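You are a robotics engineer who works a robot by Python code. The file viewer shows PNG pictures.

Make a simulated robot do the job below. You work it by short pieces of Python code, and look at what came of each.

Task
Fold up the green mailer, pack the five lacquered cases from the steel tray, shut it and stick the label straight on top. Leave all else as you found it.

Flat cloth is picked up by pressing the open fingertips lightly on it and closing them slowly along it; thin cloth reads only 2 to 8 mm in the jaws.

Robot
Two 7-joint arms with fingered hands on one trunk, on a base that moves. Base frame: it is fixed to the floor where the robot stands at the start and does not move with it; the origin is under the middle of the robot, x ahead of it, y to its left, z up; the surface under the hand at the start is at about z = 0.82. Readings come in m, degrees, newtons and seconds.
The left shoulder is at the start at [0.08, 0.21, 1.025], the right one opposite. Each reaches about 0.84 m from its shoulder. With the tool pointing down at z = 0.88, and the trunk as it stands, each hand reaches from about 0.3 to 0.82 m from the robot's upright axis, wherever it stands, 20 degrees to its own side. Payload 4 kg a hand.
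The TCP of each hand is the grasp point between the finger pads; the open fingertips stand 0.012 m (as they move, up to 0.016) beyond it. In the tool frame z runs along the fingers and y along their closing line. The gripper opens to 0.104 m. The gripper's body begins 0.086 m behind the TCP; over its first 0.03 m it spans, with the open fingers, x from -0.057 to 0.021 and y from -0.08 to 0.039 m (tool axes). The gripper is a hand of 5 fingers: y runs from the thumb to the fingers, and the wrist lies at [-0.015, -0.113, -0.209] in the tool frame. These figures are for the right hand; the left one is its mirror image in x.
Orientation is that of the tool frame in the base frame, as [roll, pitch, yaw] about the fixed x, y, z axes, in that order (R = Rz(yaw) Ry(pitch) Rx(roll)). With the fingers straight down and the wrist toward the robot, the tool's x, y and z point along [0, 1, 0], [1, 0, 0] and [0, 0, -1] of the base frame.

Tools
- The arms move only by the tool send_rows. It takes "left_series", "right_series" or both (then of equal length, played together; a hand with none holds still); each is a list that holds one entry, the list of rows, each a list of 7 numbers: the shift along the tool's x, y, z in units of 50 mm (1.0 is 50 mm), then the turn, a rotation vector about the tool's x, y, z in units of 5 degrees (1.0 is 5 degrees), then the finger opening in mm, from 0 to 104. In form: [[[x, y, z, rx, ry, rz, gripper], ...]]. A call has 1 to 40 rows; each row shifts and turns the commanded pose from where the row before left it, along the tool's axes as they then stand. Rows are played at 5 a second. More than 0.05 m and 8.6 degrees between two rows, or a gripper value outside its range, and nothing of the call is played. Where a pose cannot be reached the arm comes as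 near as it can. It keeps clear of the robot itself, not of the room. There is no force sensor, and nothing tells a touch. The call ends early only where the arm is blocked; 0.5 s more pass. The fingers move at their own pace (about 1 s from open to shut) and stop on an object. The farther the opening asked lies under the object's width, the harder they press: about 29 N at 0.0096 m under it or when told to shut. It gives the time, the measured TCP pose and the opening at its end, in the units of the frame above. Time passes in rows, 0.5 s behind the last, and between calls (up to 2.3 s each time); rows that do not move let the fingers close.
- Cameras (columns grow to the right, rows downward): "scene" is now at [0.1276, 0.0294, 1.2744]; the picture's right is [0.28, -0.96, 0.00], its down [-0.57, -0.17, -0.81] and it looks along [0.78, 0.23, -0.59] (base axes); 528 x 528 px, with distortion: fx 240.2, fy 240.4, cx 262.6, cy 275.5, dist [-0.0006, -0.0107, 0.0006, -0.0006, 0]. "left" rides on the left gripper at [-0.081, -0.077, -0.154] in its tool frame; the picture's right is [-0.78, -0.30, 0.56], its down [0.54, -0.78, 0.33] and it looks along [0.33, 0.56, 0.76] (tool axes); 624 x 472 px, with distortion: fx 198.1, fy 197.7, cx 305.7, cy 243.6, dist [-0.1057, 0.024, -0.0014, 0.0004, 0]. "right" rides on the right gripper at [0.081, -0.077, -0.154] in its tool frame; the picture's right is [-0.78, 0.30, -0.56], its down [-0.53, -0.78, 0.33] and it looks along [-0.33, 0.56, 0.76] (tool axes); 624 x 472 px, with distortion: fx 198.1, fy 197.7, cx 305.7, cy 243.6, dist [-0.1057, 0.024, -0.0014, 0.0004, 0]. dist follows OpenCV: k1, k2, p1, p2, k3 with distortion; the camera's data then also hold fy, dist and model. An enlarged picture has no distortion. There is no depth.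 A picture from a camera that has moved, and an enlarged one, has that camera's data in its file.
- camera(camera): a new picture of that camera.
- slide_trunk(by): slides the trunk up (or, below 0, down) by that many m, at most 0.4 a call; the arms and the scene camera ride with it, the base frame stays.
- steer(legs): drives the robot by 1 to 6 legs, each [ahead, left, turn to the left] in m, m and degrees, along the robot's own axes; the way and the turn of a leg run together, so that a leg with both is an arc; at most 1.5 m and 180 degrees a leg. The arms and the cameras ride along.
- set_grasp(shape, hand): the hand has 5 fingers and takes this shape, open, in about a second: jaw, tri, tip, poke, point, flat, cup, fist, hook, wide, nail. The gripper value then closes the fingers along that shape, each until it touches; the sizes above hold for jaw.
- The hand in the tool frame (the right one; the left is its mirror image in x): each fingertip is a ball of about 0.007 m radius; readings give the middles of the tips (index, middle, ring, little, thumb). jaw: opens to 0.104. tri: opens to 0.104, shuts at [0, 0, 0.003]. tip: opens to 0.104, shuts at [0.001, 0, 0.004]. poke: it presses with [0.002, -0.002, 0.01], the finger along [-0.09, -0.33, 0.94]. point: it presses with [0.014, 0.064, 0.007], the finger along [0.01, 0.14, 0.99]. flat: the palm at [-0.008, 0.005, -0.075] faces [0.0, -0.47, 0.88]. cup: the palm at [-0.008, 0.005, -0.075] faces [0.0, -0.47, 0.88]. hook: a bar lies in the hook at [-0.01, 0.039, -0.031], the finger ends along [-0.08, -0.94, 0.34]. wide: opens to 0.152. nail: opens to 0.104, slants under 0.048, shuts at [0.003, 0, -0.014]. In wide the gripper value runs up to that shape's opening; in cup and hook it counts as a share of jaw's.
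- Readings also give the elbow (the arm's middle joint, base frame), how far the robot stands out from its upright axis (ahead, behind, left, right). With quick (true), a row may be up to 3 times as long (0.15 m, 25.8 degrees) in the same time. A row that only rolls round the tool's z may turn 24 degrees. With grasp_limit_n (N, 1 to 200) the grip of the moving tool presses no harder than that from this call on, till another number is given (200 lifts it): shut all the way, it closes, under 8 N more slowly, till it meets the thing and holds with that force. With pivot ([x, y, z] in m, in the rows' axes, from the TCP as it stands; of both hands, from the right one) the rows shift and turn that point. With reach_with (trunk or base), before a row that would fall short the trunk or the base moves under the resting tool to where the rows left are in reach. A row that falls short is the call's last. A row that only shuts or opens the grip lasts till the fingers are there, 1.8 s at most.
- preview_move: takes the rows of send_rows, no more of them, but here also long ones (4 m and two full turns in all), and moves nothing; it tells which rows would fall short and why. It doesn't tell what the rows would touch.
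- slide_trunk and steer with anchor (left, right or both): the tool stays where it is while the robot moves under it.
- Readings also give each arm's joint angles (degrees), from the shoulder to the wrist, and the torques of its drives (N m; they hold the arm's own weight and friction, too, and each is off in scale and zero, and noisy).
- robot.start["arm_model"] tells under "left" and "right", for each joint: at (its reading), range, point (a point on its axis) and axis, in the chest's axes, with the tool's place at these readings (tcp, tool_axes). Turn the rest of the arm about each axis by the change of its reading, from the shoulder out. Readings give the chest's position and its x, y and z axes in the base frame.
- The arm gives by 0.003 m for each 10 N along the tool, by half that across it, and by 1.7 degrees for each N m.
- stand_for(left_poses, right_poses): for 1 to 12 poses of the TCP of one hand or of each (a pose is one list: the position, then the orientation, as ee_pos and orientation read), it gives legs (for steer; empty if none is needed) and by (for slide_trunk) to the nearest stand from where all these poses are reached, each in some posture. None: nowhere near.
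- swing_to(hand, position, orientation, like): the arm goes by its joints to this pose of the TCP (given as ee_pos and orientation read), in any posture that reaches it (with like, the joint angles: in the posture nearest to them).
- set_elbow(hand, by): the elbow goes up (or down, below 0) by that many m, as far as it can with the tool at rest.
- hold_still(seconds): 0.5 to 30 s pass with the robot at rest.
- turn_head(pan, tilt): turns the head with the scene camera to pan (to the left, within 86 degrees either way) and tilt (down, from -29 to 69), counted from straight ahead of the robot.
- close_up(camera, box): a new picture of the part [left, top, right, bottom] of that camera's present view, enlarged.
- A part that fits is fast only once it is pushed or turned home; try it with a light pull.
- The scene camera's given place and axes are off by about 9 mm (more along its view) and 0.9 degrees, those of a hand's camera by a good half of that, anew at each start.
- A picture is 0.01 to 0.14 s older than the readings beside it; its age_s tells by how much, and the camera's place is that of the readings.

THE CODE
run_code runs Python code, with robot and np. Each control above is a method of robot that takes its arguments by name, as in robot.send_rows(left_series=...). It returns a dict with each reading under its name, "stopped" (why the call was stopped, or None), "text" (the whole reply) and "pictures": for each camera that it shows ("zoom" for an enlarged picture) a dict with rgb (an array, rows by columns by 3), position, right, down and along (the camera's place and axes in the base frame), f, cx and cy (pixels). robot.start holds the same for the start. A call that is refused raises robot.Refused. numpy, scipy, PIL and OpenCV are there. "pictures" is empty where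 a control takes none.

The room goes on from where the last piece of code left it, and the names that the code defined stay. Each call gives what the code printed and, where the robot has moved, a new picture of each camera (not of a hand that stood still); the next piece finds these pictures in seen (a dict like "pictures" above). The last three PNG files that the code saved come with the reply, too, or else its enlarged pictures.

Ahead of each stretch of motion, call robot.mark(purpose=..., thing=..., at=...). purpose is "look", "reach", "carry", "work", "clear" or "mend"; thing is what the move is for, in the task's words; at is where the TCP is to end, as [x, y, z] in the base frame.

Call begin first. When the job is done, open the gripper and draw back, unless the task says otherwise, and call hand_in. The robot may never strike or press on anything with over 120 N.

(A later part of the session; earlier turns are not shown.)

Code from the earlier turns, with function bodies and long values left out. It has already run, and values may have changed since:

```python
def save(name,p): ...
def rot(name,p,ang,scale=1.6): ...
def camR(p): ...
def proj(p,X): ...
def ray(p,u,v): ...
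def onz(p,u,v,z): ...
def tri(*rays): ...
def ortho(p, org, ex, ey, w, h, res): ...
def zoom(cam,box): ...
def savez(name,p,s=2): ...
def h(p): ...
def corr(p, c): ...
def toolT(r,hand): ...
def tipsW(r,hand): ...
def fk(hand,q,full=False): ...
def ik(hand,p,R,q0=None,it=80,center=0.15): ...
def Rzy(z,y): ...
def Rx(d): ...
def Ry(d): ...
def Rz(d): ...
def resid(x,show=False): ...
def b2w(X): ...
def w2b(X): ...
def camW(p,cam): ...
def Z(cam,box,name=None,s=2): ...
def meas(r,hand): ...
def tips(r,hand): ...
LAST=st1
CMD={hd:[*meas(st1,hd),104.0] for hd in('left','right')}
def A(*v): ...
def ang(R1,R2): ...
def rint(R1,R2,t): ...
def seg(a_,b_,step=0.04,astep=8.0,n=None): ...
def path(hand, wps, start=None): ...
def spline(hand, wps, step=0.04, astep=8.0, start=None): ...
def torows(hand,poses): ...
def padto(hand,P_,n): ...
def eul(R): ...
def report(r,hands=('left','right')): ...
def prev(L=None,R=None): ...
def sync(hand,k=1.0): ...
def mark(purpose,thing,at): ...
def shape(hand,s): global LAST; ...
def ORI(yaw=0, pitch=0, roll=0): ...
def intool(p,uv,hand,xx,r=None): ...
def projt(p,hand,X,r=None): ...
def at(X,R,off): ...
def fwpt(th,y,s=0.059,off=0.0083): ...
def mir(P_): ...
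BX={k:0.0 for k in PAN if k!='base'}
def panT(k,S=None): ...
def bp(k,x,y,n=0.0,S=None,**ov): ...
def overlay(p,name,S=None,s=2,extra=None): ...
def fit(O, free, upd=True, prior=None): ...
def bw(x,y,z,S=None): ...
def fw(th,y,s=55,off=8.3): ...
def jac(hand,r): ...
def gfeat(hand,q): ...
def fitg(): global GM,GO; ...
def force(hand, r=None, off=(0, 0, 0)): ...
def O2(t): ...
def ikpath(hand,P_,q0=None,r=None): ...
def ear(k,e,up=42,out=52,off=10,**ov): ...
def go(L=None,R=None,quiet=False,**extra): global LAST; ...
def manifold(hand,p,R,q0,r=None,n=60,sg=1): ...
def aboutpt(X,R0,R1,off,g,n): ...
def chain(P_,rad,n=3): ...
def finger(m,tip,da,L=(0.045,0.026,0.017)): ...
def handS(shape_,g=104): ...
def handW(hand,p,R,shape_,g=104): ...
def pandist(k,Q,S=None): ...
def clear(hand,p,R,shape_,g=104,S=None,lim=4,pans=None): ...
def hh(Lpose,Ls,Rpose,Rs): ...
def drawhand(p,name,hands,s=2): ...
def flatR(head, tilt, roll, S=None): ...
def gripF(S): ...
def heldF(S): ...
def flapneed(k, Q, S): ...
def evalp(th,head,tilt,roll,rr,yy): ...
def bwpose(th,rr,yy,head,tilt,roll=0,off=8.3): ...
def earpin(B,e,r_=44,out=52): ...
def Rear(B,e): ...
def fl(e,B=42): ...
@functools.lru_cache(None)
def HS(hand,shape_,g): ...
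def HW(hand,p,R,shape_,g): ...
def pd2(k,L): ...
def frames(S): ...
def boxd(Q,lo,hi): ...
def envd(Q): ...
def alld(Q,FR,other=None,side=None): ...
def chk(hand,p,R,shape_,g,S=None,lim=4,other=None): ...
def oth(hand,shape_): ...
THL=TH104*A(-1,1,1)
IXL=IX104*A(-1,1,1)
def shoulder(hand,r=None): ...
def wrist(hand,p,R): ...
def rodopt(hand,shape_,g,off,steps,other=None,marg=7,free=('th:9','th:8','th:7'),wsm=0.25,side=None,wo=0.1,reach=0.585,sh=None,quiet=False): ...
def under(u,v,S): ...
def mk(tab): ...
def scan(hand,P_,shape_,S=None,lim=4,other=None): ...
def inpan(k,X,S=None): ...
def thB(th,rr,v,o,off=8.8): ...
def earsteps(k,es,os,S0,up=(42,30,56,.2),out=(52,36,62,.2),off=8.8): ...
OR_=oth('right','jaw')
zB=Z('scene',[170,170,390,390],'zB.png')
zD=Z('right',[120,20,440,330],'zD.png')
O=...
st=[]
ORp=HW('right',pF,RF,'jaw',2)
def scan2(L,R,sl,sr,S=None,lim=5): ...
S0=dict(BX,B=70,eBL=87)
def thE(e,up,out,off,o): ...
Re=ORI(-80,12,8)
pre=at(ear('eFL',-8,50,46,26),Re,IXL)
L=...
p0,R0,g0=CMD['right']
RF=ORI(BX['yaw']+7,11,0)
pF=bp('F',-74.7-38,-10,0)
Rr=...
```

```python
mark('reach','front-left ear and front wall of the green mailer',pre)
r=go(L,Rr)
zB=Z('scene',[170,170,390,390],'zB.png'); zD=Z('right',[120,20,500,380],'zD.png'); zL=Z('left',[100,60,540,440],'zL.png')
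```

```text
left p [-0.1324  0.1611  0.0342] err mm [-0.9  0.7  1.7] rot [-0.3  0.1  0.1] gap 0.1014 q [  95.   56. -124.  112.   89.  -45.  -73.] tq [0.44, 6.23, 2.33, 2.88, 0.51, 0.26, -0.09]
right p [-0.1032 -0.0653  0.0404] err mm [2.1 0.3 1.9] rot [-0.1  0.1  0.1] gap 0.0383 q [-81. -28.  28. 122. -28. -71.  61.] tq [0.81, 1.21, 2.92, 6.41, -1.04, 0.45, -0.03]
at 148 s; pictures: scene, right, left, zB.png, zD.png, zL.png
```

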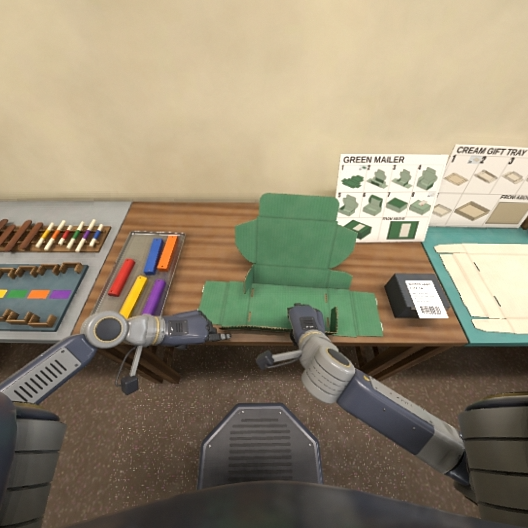

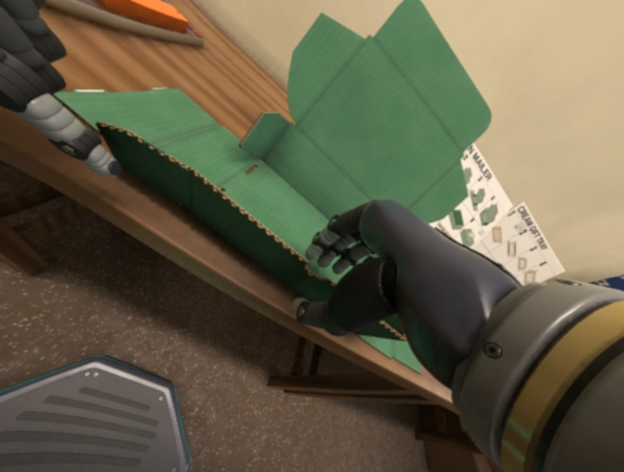

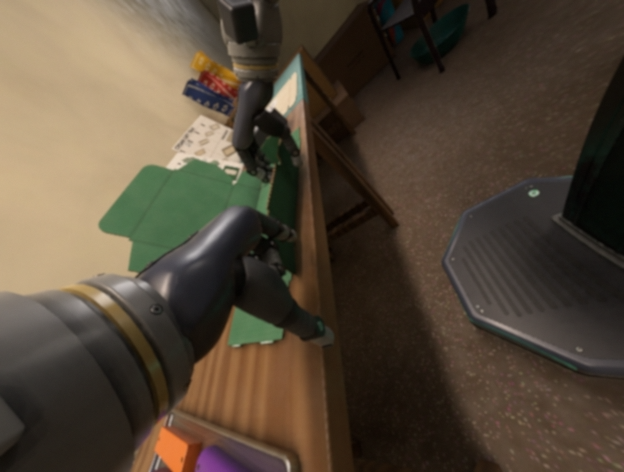

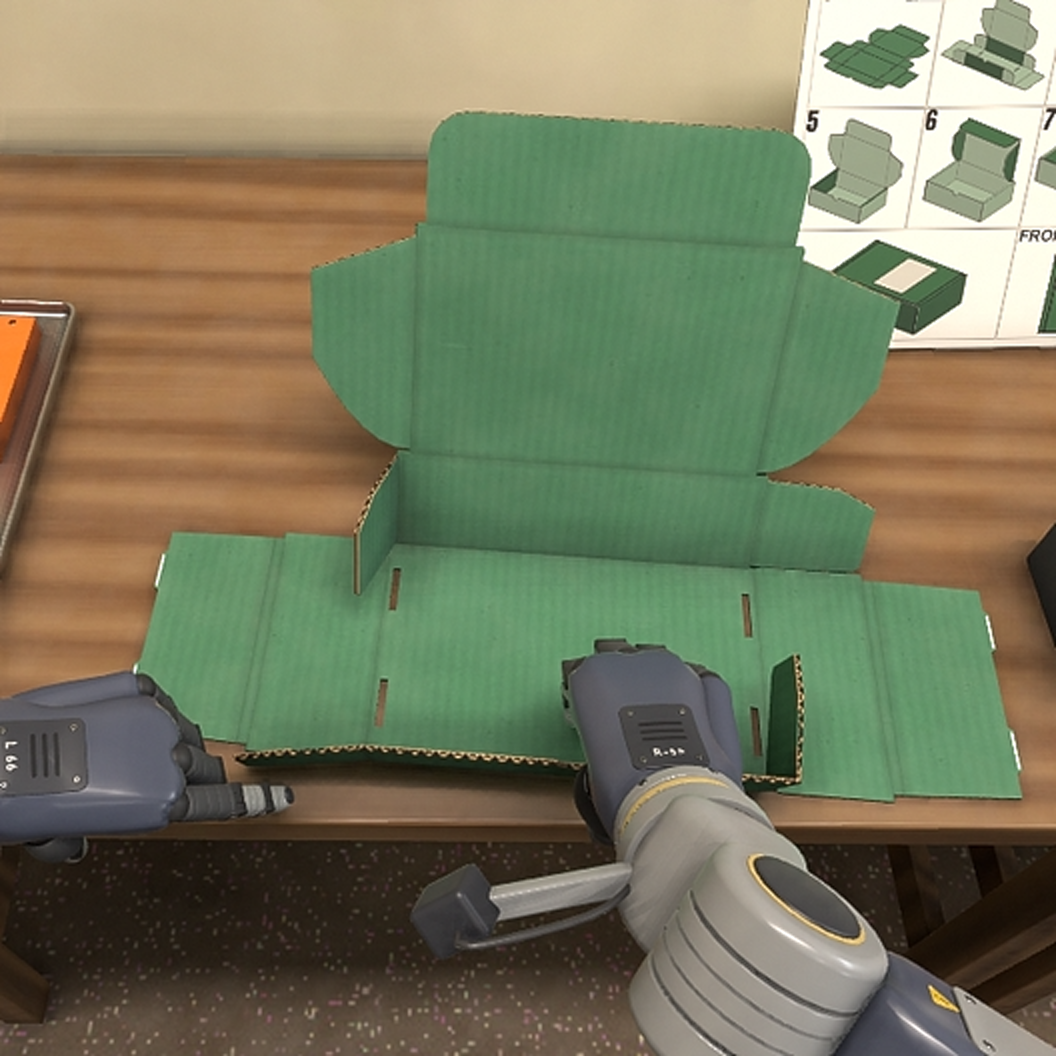

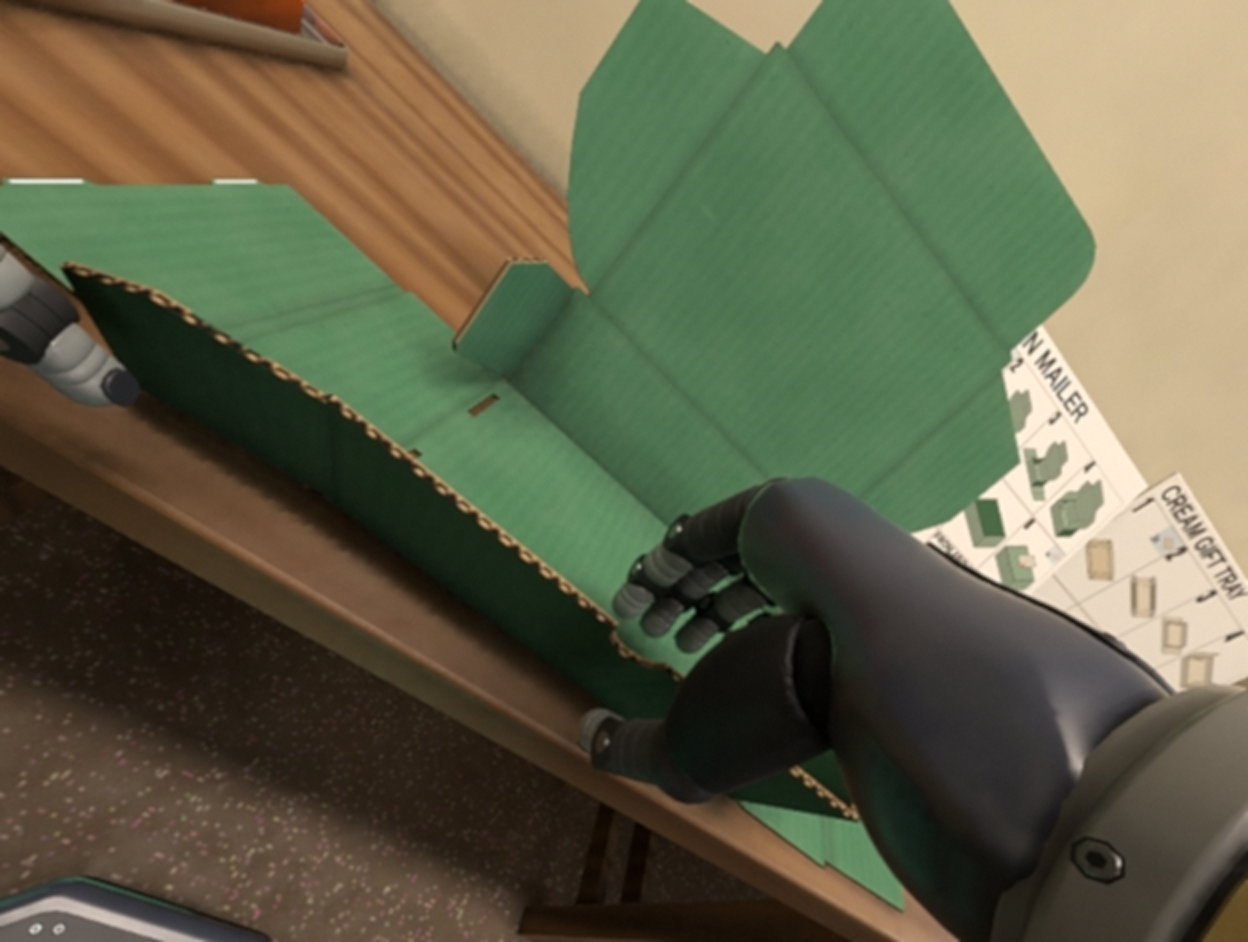

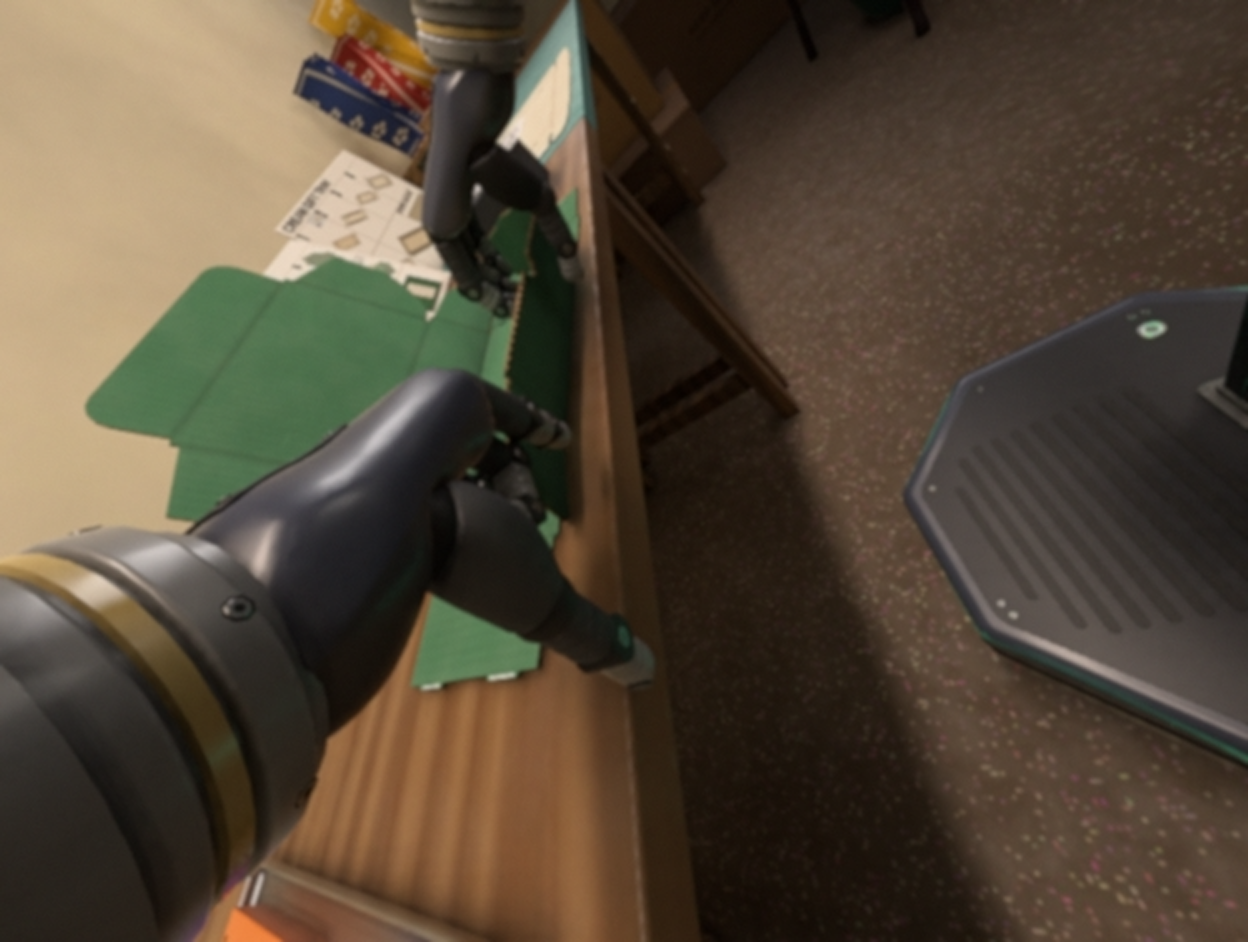

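```python
BX.update(B=68,eBL=80)
O=[(zB,(1022,798),'iR',(-68.4,-261)),(zB,(979,591),'iR',(68.4,-261)),(zB,(173,532),'iL',(68.4,261)),
(zB,(311,269),'dL',(261.5,167)),(zB,(895,302),'dR',(261.5,-167)),(zB,(874,509),'eBR',(126.5,-185)),(zB,(762,474),'B',(144.5,-110)),(zB,(417,224),'lid',(289.5,107.5)),(zB,(803,248),'lid',(289.5,-107.5)),
(zB,(356,531),'eBL',(126.5,185)),(zB,(358,593),'eBL',(79,184)),(zB,(236,757),'eFL',(-125.4,185)),(zB,(800,778),'F',(-143,-115)),(zB,(797,657),'eFR',(-125.4,-185)),
(zD,(290,185),'iL',(68.4,261)),(zD,(510,260),'eBL',(126.5,185)),(zD,(455,345),'eBL',(79,184)),(zD,(65,266),'eFL',(-125.4,185)),(zD,(778,43),'lid',(289.5,107.5)),(zD,(1012,355),'lid',(289.5,-107.5))]
fit(O,['x','y','yaw','B','lid','eBL','eFL','eFR','F','dL','sL'])
pF=bp('F',-74.7-39,-10,0); print(pF,CMD['right'][0])
mark('reach','front wall of the green mailer',pF)
r=go(None,[(pF,RF,0),(pF,RF,0)],grasp_limit_n=200)
RF2=ORI(BX['yaw']+7,7,0); pF2=bp('F',-74.7-39,-10,0,F=79)+A(0,0,-0.006)
mark('work','front wall of the green mailer',pF2)
r=go(None,path('right',[(pF2,RF2,0,0.003)])); print(force('right'))
zB=Z('scene',[170,170,390,390],'zB.png'); zD=Z('right',[120,20,500,380],'zD.png')
```

```text
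{'x': -18.0, 'y': -63.4, 'yaw': -5.5, 'B': 66.2, 'lid': -0.3, 'eBL': 76.0, 'eFL': -8.4, 'eFR': 86.5, 'F': 72.8, 'dL': 10.3, 'sL': 1.2} res mm [1.  1.7 0.9 0.2 4.  1.7 0.9 1.7 2.  1.2 0.8 1.1 1.1 2.2 1.9 0.9 1.6 0.1 2.2 4. ]
[-0.1048 -0.065   0.0392] [-0.1052 -0.0656  0.0385]
right p [-0.1031 -0.0653  0.0404] err mm [ 1.7 -0.3  1.2] rot [-0.1  0.1  0.1] gap 0.0201 q [-81. -28.  28. 122. -28. -71.  61.] tq [1.14, 1.11, 2.57, 5.88, -0.99, 0.39, -0.03]
right p [-0.0996 -0.0668  0.0365] err mm [ 1.  -1.3  2.2] rot [ 0.  -0.2  0.5] gap 0.0 q [-82. -25.  32. 122. -22. -73.  55.] tq [0.24, 1.15, 2.86, 6.2, -0.85, 0.24, 0.01]
[-0.4 -0.1  0.3]
at 150 s; pictures: scene, right, zB.png, zD.png
```

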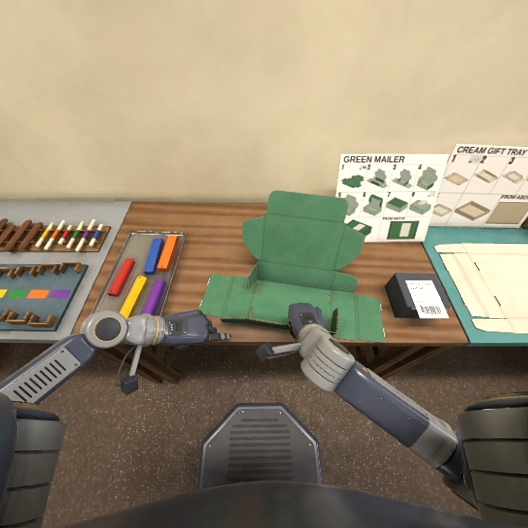

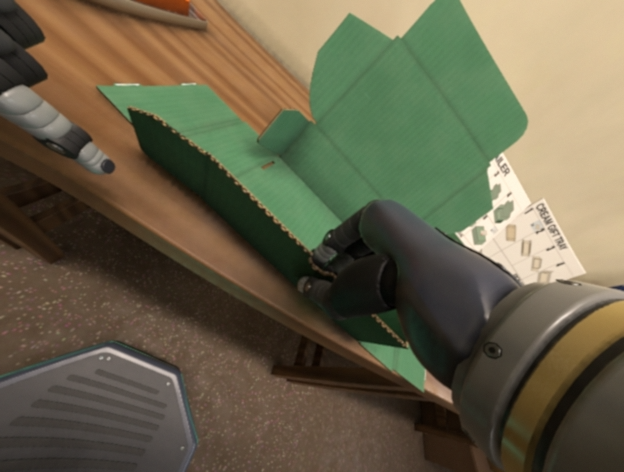

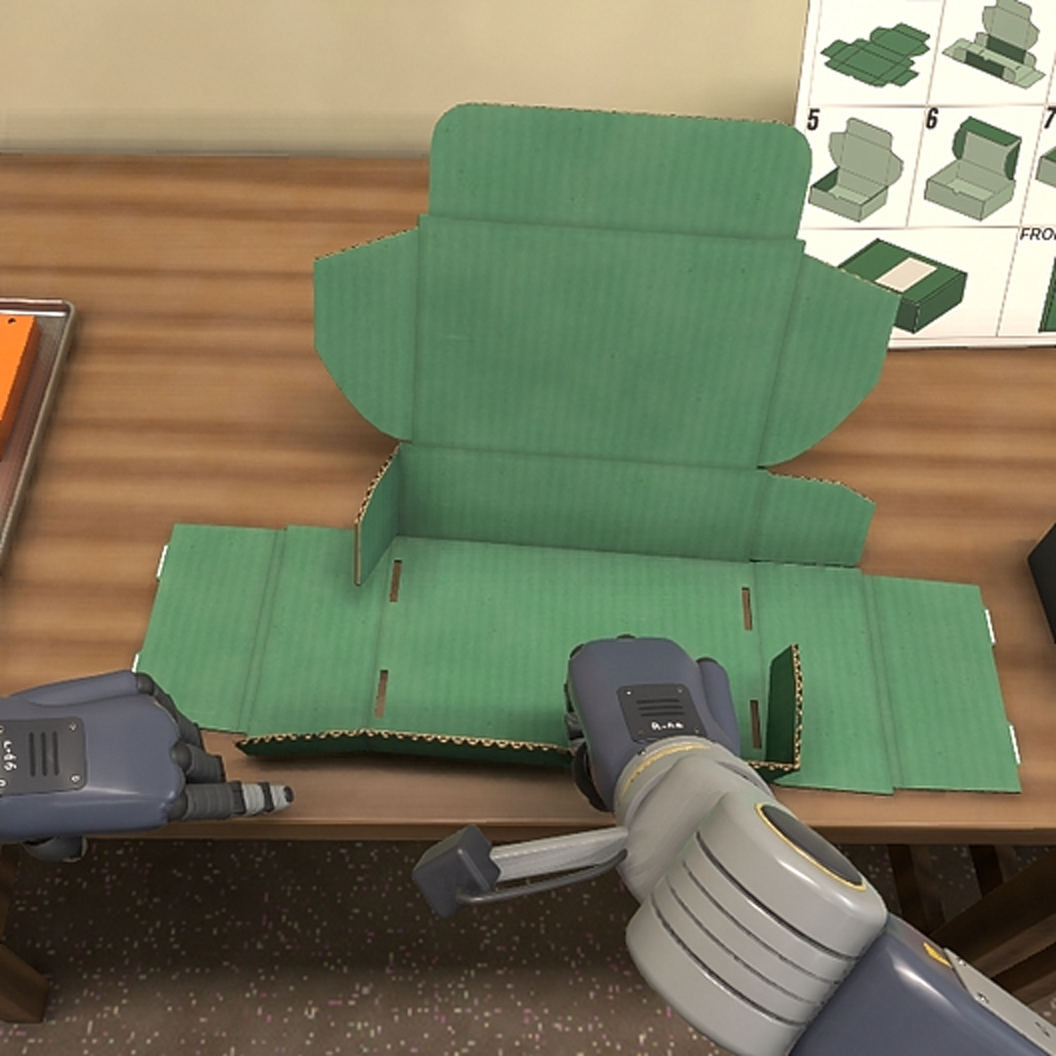

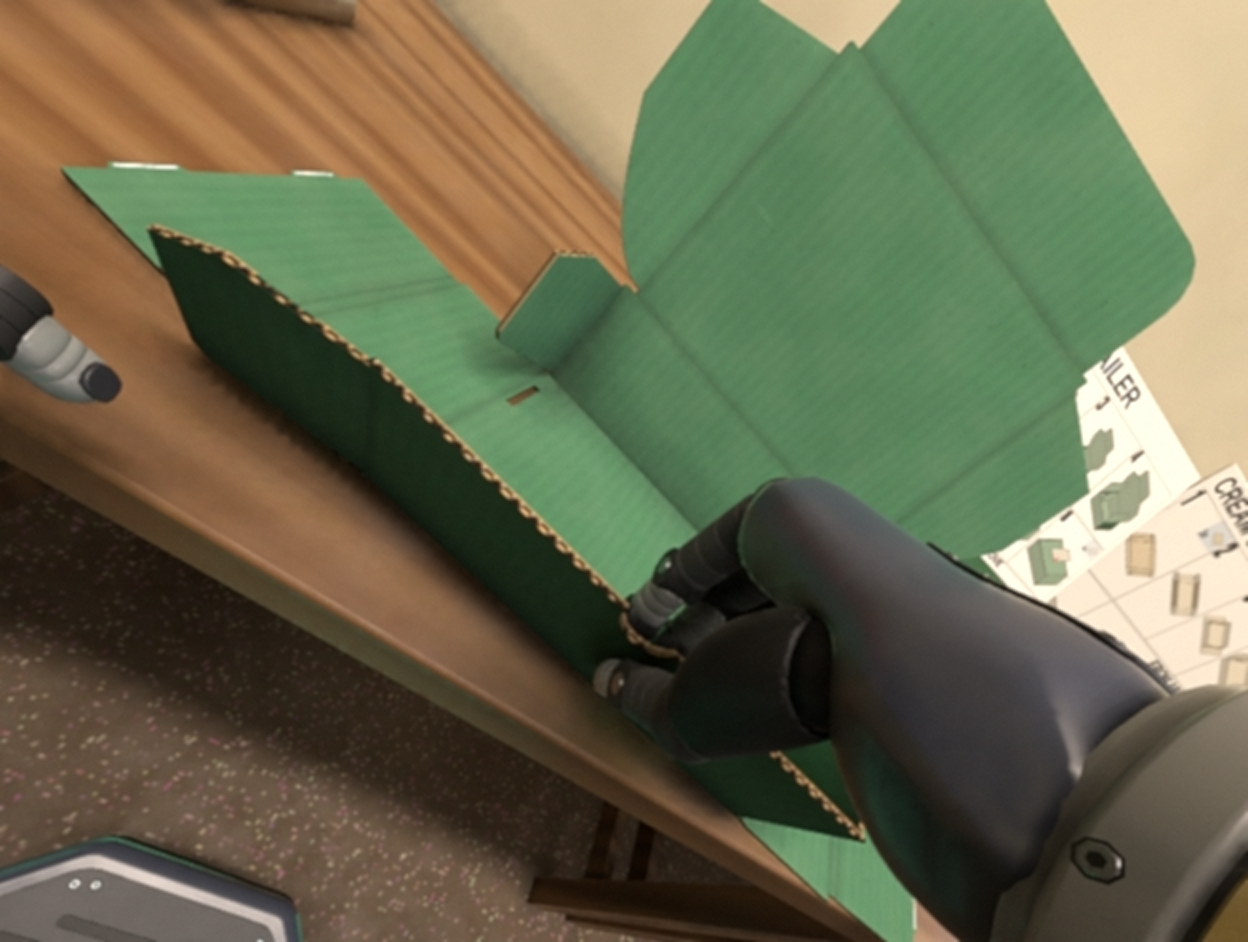

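```python
O=[(zB,(1020,792),'iR',(-68.4,-261)),(zB,(979,585),'iR',(68.4,-261)),(zB,(174,524),'iL',(68.4,261)),
(zB,(314,261),'dL',(261.5,167)),(zB,(896,295),'dR',(261.5,-167)),(zB,(874,503),'eBR',(126.5,-185)),(zB,(762,467),'B',(144.5,-110)),(zB,(420,214),'lid',(289.5,107.5)),(zB,(804,241),'lid',(289.5,-107.5)),
(zB,(357,522),'eBL',(126.5,185)),(zB,(358,584),'eBL',(79,184)),(zB,(237,742),'eFL',(-125.4,185)),(zB,(799,766),'F',(-143,-115)),(zB,(796,647),'eFR',(-125.4,-185)),
(zD,(364,180),'iL',(68.4,261)),(zD,(63,168),'iL',(-68.4,261)),(zD,(555,254),'eBL',(126.5,185)),(zD,(497,334),'eBL',(79,184)),(zD,(150,229),'eFL',(-125.4,185)),(zD,(852,42),'lid',(289.5,107.5)),(zD,(862,834),'F',(-143,-115))]
fit(O,['x','y','yaw','B','lid','eBL','eFL','eFR','F','dL','sL'])
print([inpan('F',t) for t in tips(r,'right')])
p0,R0,_=CMD['right']; pH=p0+A(0.001,0,-0.007)
ORp=oth('right','jaw'); Lw=[]
for e,up,out,ro,of in[(-8,53,44,10,10.5),(20,53,44,10,10.5),(50,53,44,8,10),(80,53,44,4,9),(110,52,44,0,8.6),(132,51,45,-5,8.5),(152,50,46,-8,8.5)]:
    R=ORI(-82,12,ro); p=at(ear('eFL',e,up,out,of),R,IXL); Lw.append((p,R,104)); print(e,p.round(3),chk('left',p,R,'tip',104,dict(BX,eFL=e),6,ORp))
L=spline('left',Lw,step=0.014); print(len(L)); prev(L)
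```

```text
{'x': -2.2, 'y': -68.4, 'yaw': -8.2, 'B': 73.2, 'lid': -12.7, 'eBL': 77.3, 'eFL': -5.5, 'eFR': 90.1, 'F': 65.5, 'dL': 22.5, 'sL': -1.2} res mm [ 0.9  5.9 21.3 17.5 13.6 10.7  8.3 17.3 12.6  9.1 10.1 13.2  6.   1.5 20.  10.2  9.2  8.1  8.5 25.3  7. ]
[array([-111.4,   -5.7,   -2.1]), array([-110. ,  -22.3,   -1.9]), array([-111.3,  -38.9,    0.1]), array([-122.9,  -55.1,    7.6]), array([-115.3,  -12.9,  -14.3])]
-8 [-0.095  0.16   0.035] f0:7-eFL -1
20 [-0.076  0.16   0.044] f0:7-eFL 1
50 [-0.057  0.148  0.053] f0:9-eFL 0
80 [-0.048  0.127  0.059] f0:9-eFL -1
110 [-0.049  0.103  0.059] f0:9-eFL -0
132 [-0.056  0.087  0.056] f0:9-eFL -0
152 [-0.067  0.076  0.051] f0:9-eFL 0
12
every row is in reach
left fingertips at the last pose, as now bent (base frame): [[0.748, 0.298, 0.881], [0.778, 0.363, 0.915], [0.795, 0.364, 0.921], [0.808, 0.363, 0.925], [0.771, 0.409, 0.858]]
at 150 s; pictures: scene
```

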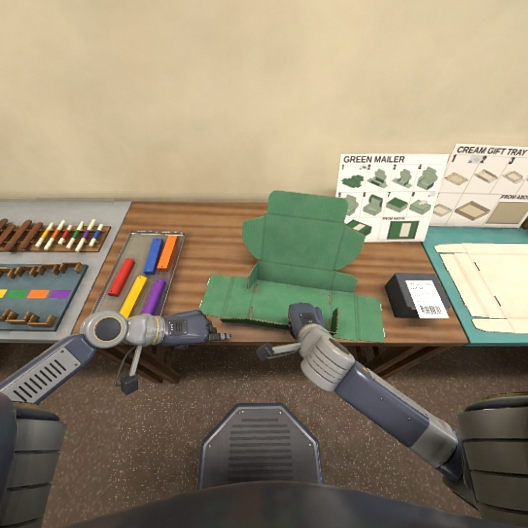

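```python
zB=Z('scene',[170,170,390,390],'zB.png'); zD=Z('right',[120,20,500,380],'zD.png')
```

```text
at 150 s; pictures: zB.png, zD.png
```

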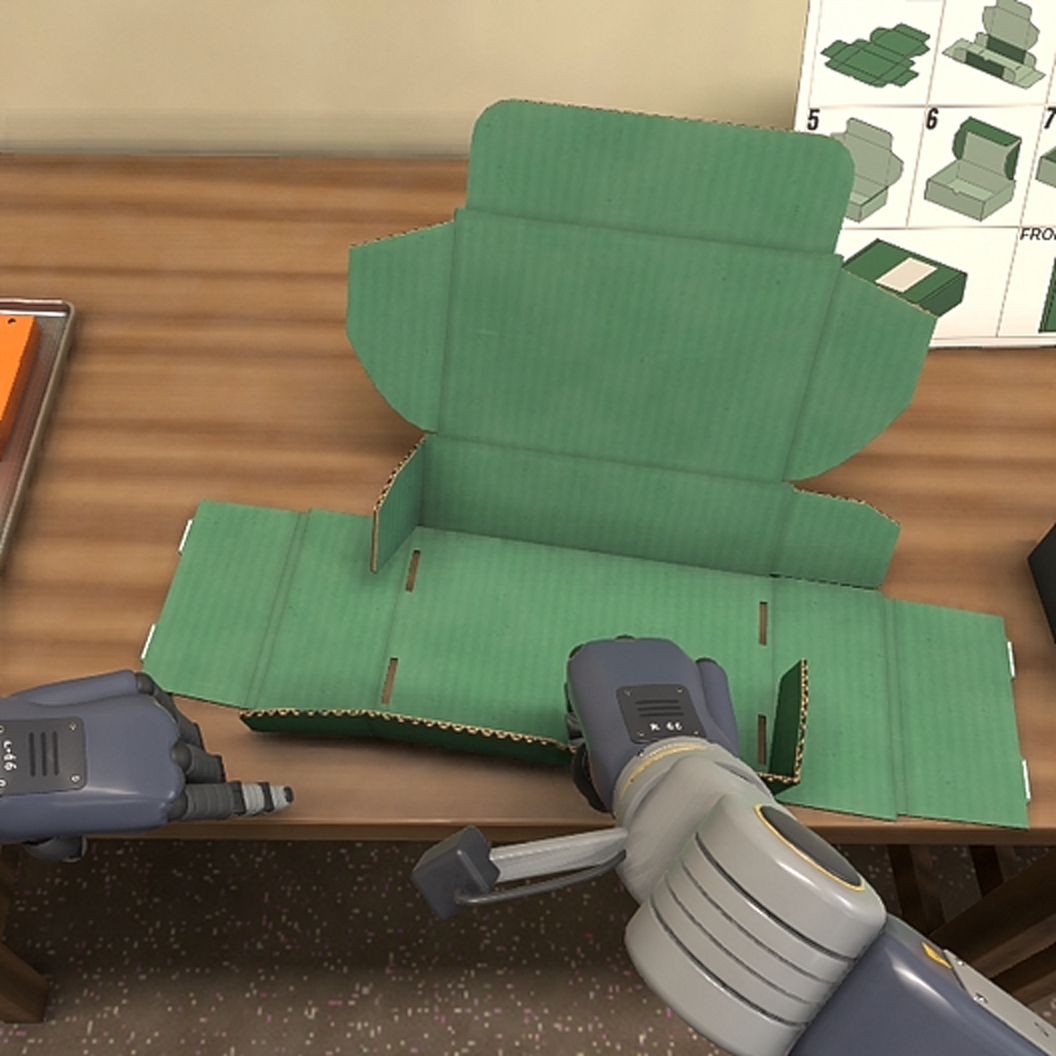

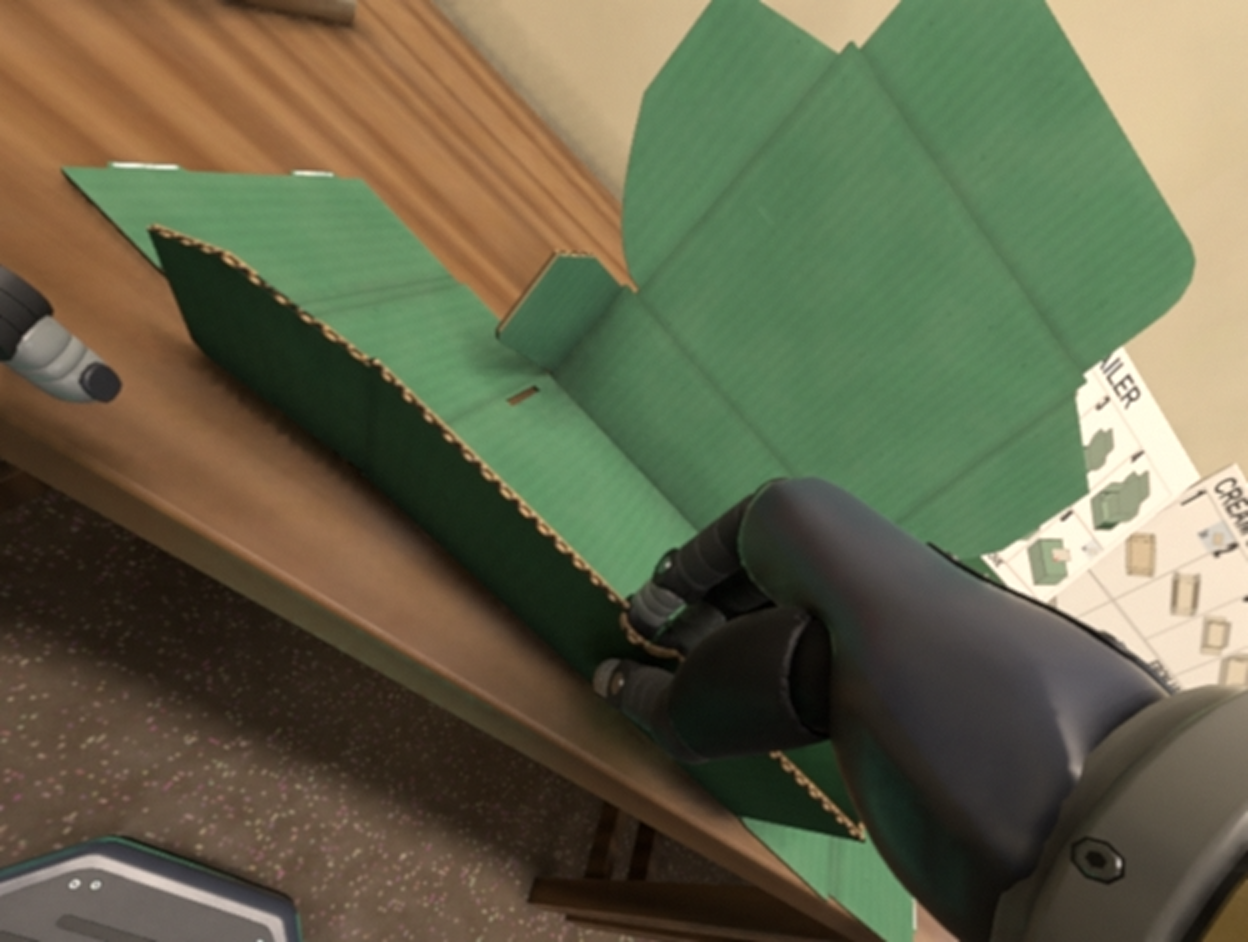

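```python
def Zs(*specs):
    robot.camera(camera='scene')
    return [Z(*s_) for s_ in specs]
BX.update(B=67,lid=0,dL=5,F=73,sL=1.5)
O=[(zB,(1030,826),'iR',(-68.4,-261)),(zB,(1002,617),'iR',(68.4,-261)),(zB,(201,500),'iL',(68.4,261)),
(zB,(350,249),'dL',(261.5,167)),(zB,(937,317),'dR',(261.5,-167)),(zB,(899,524),'eBR',(126.5,-185)),(zB,(786,482),'B',(144.5,-110)),(zB,(456,209),'lid',(289.5,107.5)),(zB,(841,255),'lid',(289.5,-107.5)),
(zB,(375,513),'eBL',(126.5,185)),(zB,(373,572),'eBL',(79,184)),(zB,(241,713),'eFL',(-125.4,185)),(zB,(800,779),'F',(-143,-115)),(zB,(804,661),'eFR',(-125.4,-185)),
(zD,(364,180),'iL',(68.4,261)),(zD,(63,168),'iL',(-68.4,261)),(zD,(555,254),'eBL',(126.5,185)),(zD,(497,334),'eBL',(79,184)),(zD,(150,229),'eFL',(-125.4,185)),(zD,(852,42),'lid',(289.5,107.5)),(zD,(862,834),'F',(-143,-115))]
fit(O,['x','y','yaw','B','lid','eBL','eFL','eFR','F','dL','sL'])
print([inpan('F',t) for t in tips(r,'right')], inpan('F',meas(r,'right')[0]))
p0,R0,_=CMD['right']
Rr=path('right',[(p0+A(0.002,0,0),Rz(7)@R0,0,None,2),(p0+A(0.003,0,-0.007),Rz(7)@R0,0,0.004)])
mark('work','front wall of the green mailer',Rr[-1][0])
r=go(None,Rr); print(force('right'))
zB,zD=Zs(('scene',[170,170,390,390],'zB.png'),('right',[120,20,500,380],'zD.png'))
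```

```text
{'x': -12.0, 'y': -71.3, 'yaw': -10.9, 'B': 68.5, 'lid': -4.9, 'eBL': 76.0, 'eFL': -7.7, 'eFR': 87.5, 'F': 74.2, 'dL': 19.3, 'sL': 0.4} res mm [1.8 0.9 4.5 3.1 3.5 4.2 2.1 5.4 4.2 3.2 1.8 1.4 2.1 1.7 6.  1.6 2.  3.  0.8 6.  1.4]
[array([-108.1,   -5.2,    1.4]), array([-106.5,  -21.8,    2.6]), array([-107.9,  -38.3,    5. ]), array([-120.3,  -54.4,   11.5]), array([-110. ,  -13. ,  -10.9])] [-111.2  -12.1   -2.3]
right p [-0.0982 -0.0675  0.0371] err mm [-0.5 -2.   9.8] rot [ 0.1 -0.2 -0.1] gap 0.0 q [-82. -28.  35. 122. -16. -67.  48.] tq [0.78, -0.85, 1.32, 0.63, 0.43, -0.06, -0.06]
[  4.5   3.5 -15.9]
at 151 s; pictures: scene, right, zB.png, zD.png
```

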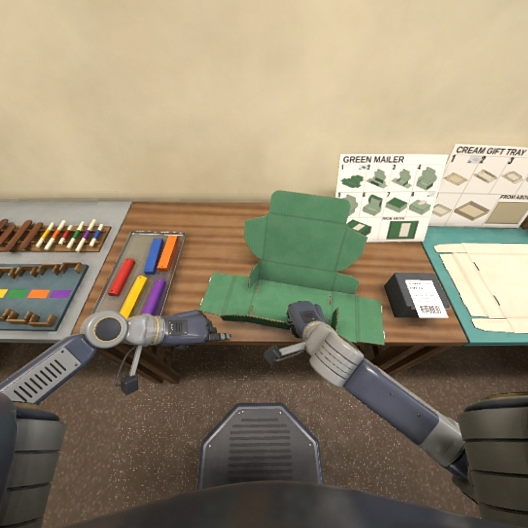

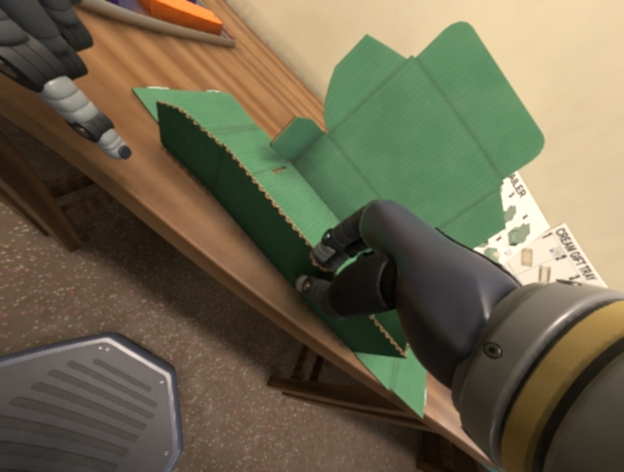

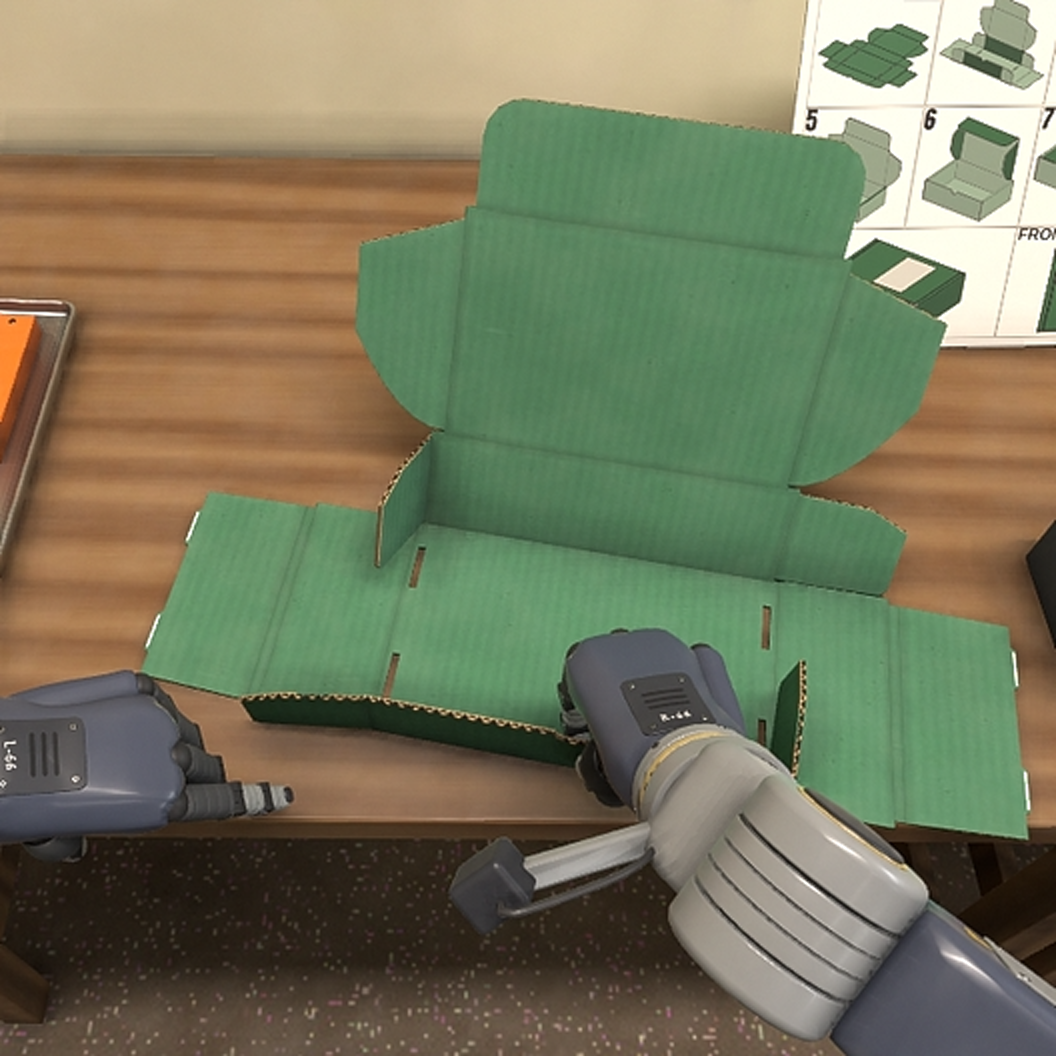

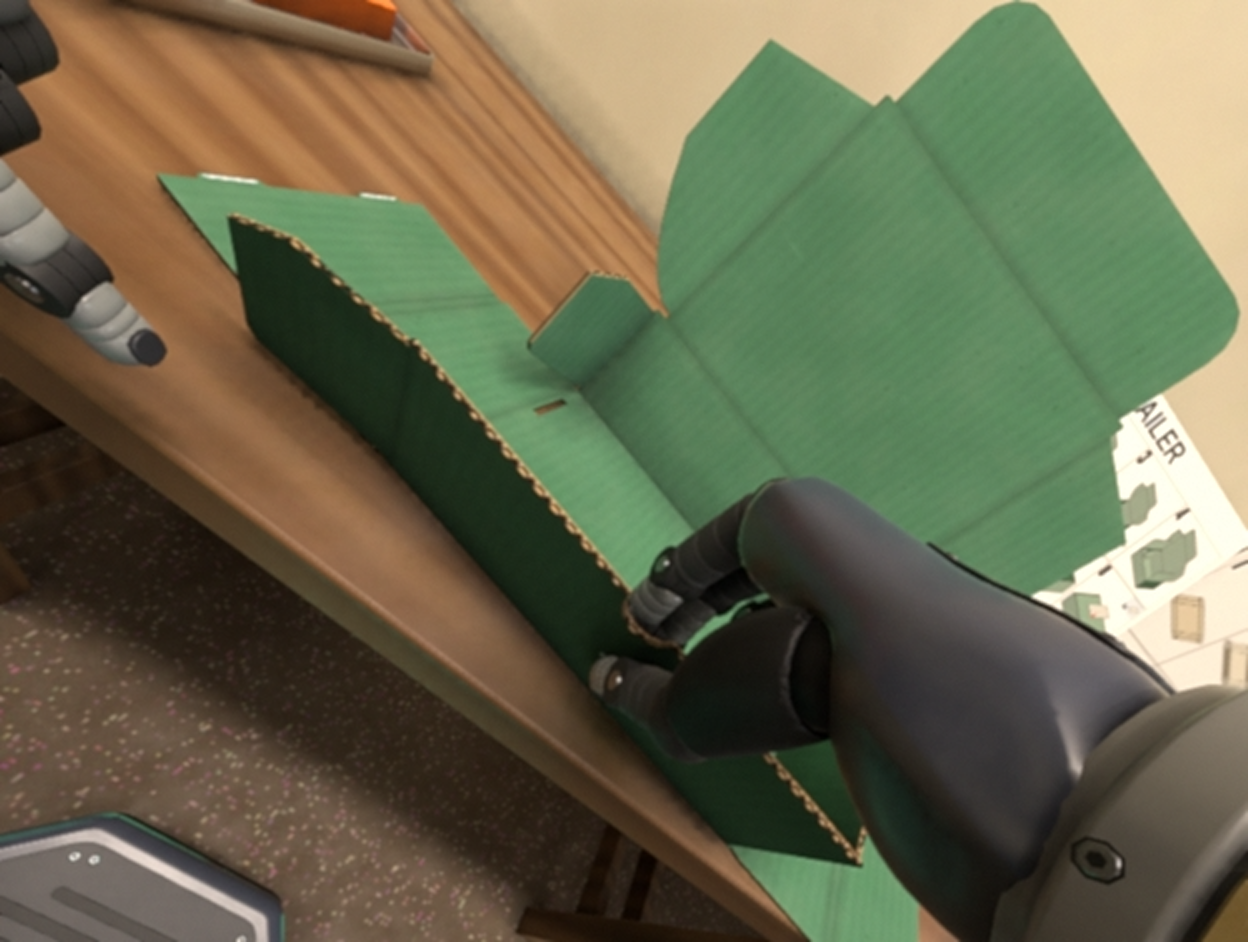

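```python
BX.update(B=67,lid=0,dL=5,F=82)
O=[(zB,(1028,837),'iR',(-68.4,-261)),(zB,(1007,627),'iR',(68.4,-261)),(zB,(208,492),'iL',(68.4,261)),(zB,(141,673),'iL',(-68.4,261)),
(zB,(360,244),'dL',(261.5,167)),(zB,(946,325),'dR',(261.5,-167)),(zB,(906,533),'eBR',(126.5,-185)),(zB,(793,487),'B',(144.5,-110)),(zB,(467,207),'lid',(289.5,107.5)),(zB,(851,260),'lid',(289.5,-107.5)),
(zB,(380,508),'eBL',(126.5,185)),(zB,(378,567),'eBL',(79,184)),(zB,(243,701),'eFL',(-125.4,185)),(zB,(803,662),'eFR',(-125.4,-185)),
(zD,(424,205),'iL',(68.4,261)),(zD,(159,175),'iL',(-68.4,261)),(zD,(590,272),'eBL',(126.5,185)),(zD,(529,345),'eBL',(79,184)),(zD,(230,216),'eFL',(-125.4,185)),(zD,(889,96),'lid',(289.5,107.5)),(zD,(859,863),'F',(-143,-115)),(zD,(771,41),'dL',(261.5,167))]
fit(O,['x','y','yaw','B','lid','eBL','eFL','eFR','F','dL','sL'])
print([inpan('F',t) for t in tips(r,'right')], inpan('F',meas(r,'right')[0]))
ORp=oth('right','jaw'); Lw=[]
for e,up,out,ro,of in[(-8,53,44,6,10),(20,53,44,6,10),(50,53,44,5,9.5),(80,53,44,3,9),(110,52,44,0,8.6),(132,51,45,-4,8.5),(152,50,46,-6,8.5)]:
    R=ORI(-86,12,ro); p=at(ear('eFL',e,up,out,of),R,IXL); Lw.append((p,R,104)); print(e,p.round(3),chk('left',p,R,'tip',104,dict(BX,eFL=e),6,ORp))
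L=spline('left',Lw,step=0.014); print(len(L)); prev(L)
```

```text
{'x': -15.6, 'y': -71.6, 'yaw': -11.9, 'B': 66.6, 'lid': -1.0, 'eBL': 75.4, 'eFL': -8.3, 'eFR': 86.6, 'F': 80.3, 'dL': 5.4, 'sL': 1.3} res mm [1.3 1.  0.6 0.9 1.5 1.7 1.4 0.7 1.1 1.3 2.  1.5 1.4 1.2 1.6 0.1 0.8 2.1 1.2 0.7 2.2 0.5]
[array([-106.8,   -5.2,    2.9]), array([-106.6,  -22.4,    3.7]), array([-110. ,  -40.1,    4.3]), array([-120. ,  -53.6,   15.3]), array([-109.4,  -12.8,   -8. ])] [-110.5  -13.    -0.9]
-8 [-0.082  0.16   0.043] f0:7-eFL 1
20 [-0.061  0.158  0.047] f0:9-eFL 1
50 [-0.042  0.144  0.05 ] f0:9-eFL -0
80 [-0.032  0.123  0.053] f0:9-eFL -0
110 [-0.035  0.099  0.052] f0:9-eFL -0
132 [-0.044  0.084  0.05 ] f0:9-eFL -0
152 [-0.056  0.073  0.047] f0:9-eFL 0
13
every row is in reach
left fingertips at the last pose, as now bent (base frame): [[0.753, 0.293, 0.878], [0.786, 0.356, 0.913], [0.803, 0.356, 0.919], [0.816, 0.354, 0.924], [0.784, 0.402, 0.854]]
at 151 s; pictures: scene
```

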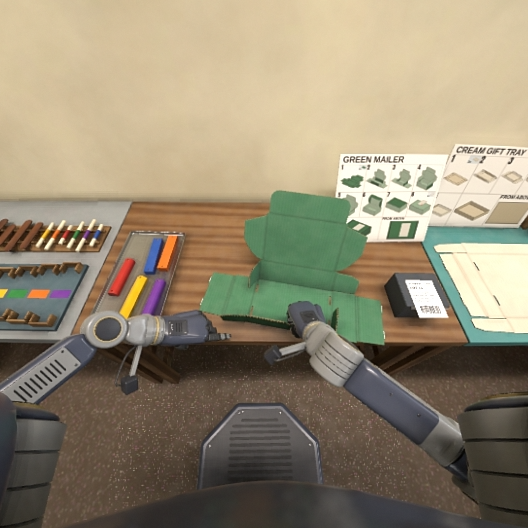

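```python
Lw=[(p-A(0,0,0.002),R,g) for p,R,g in Lw]
L=spline('left',Lw,step=0.014)
mark('work','front-left ear of the green mailer',Lw[-1][0])
r=go(L); print(force('left',off=IXL),force('right'),inpan('F',tips(r,'left')[0]))
zB,zD=Zs(('scene',[170,170,390,390],'zB.png'),('right',[60,0,440,360],'zD.png'))
```

```text
left p [-0.0565  0.0725  0.0473] err mm [-0.1 -0.9  2. ] rot [-0.5 -0.3  0. ] gap 0.0975 q [  54.   56. -101.   91.  100.  -53.  -59.] tq [-0.09, 8.25, 3.09, 2.38, 0.74, 0.23, -0.06]
[-0.6 -1.1 -1.4] [  5.2   2.7 -16.6] [-125.5   77.3   31.7]
at 155 s; pictures: scene, left, zB.png, zD.png
```

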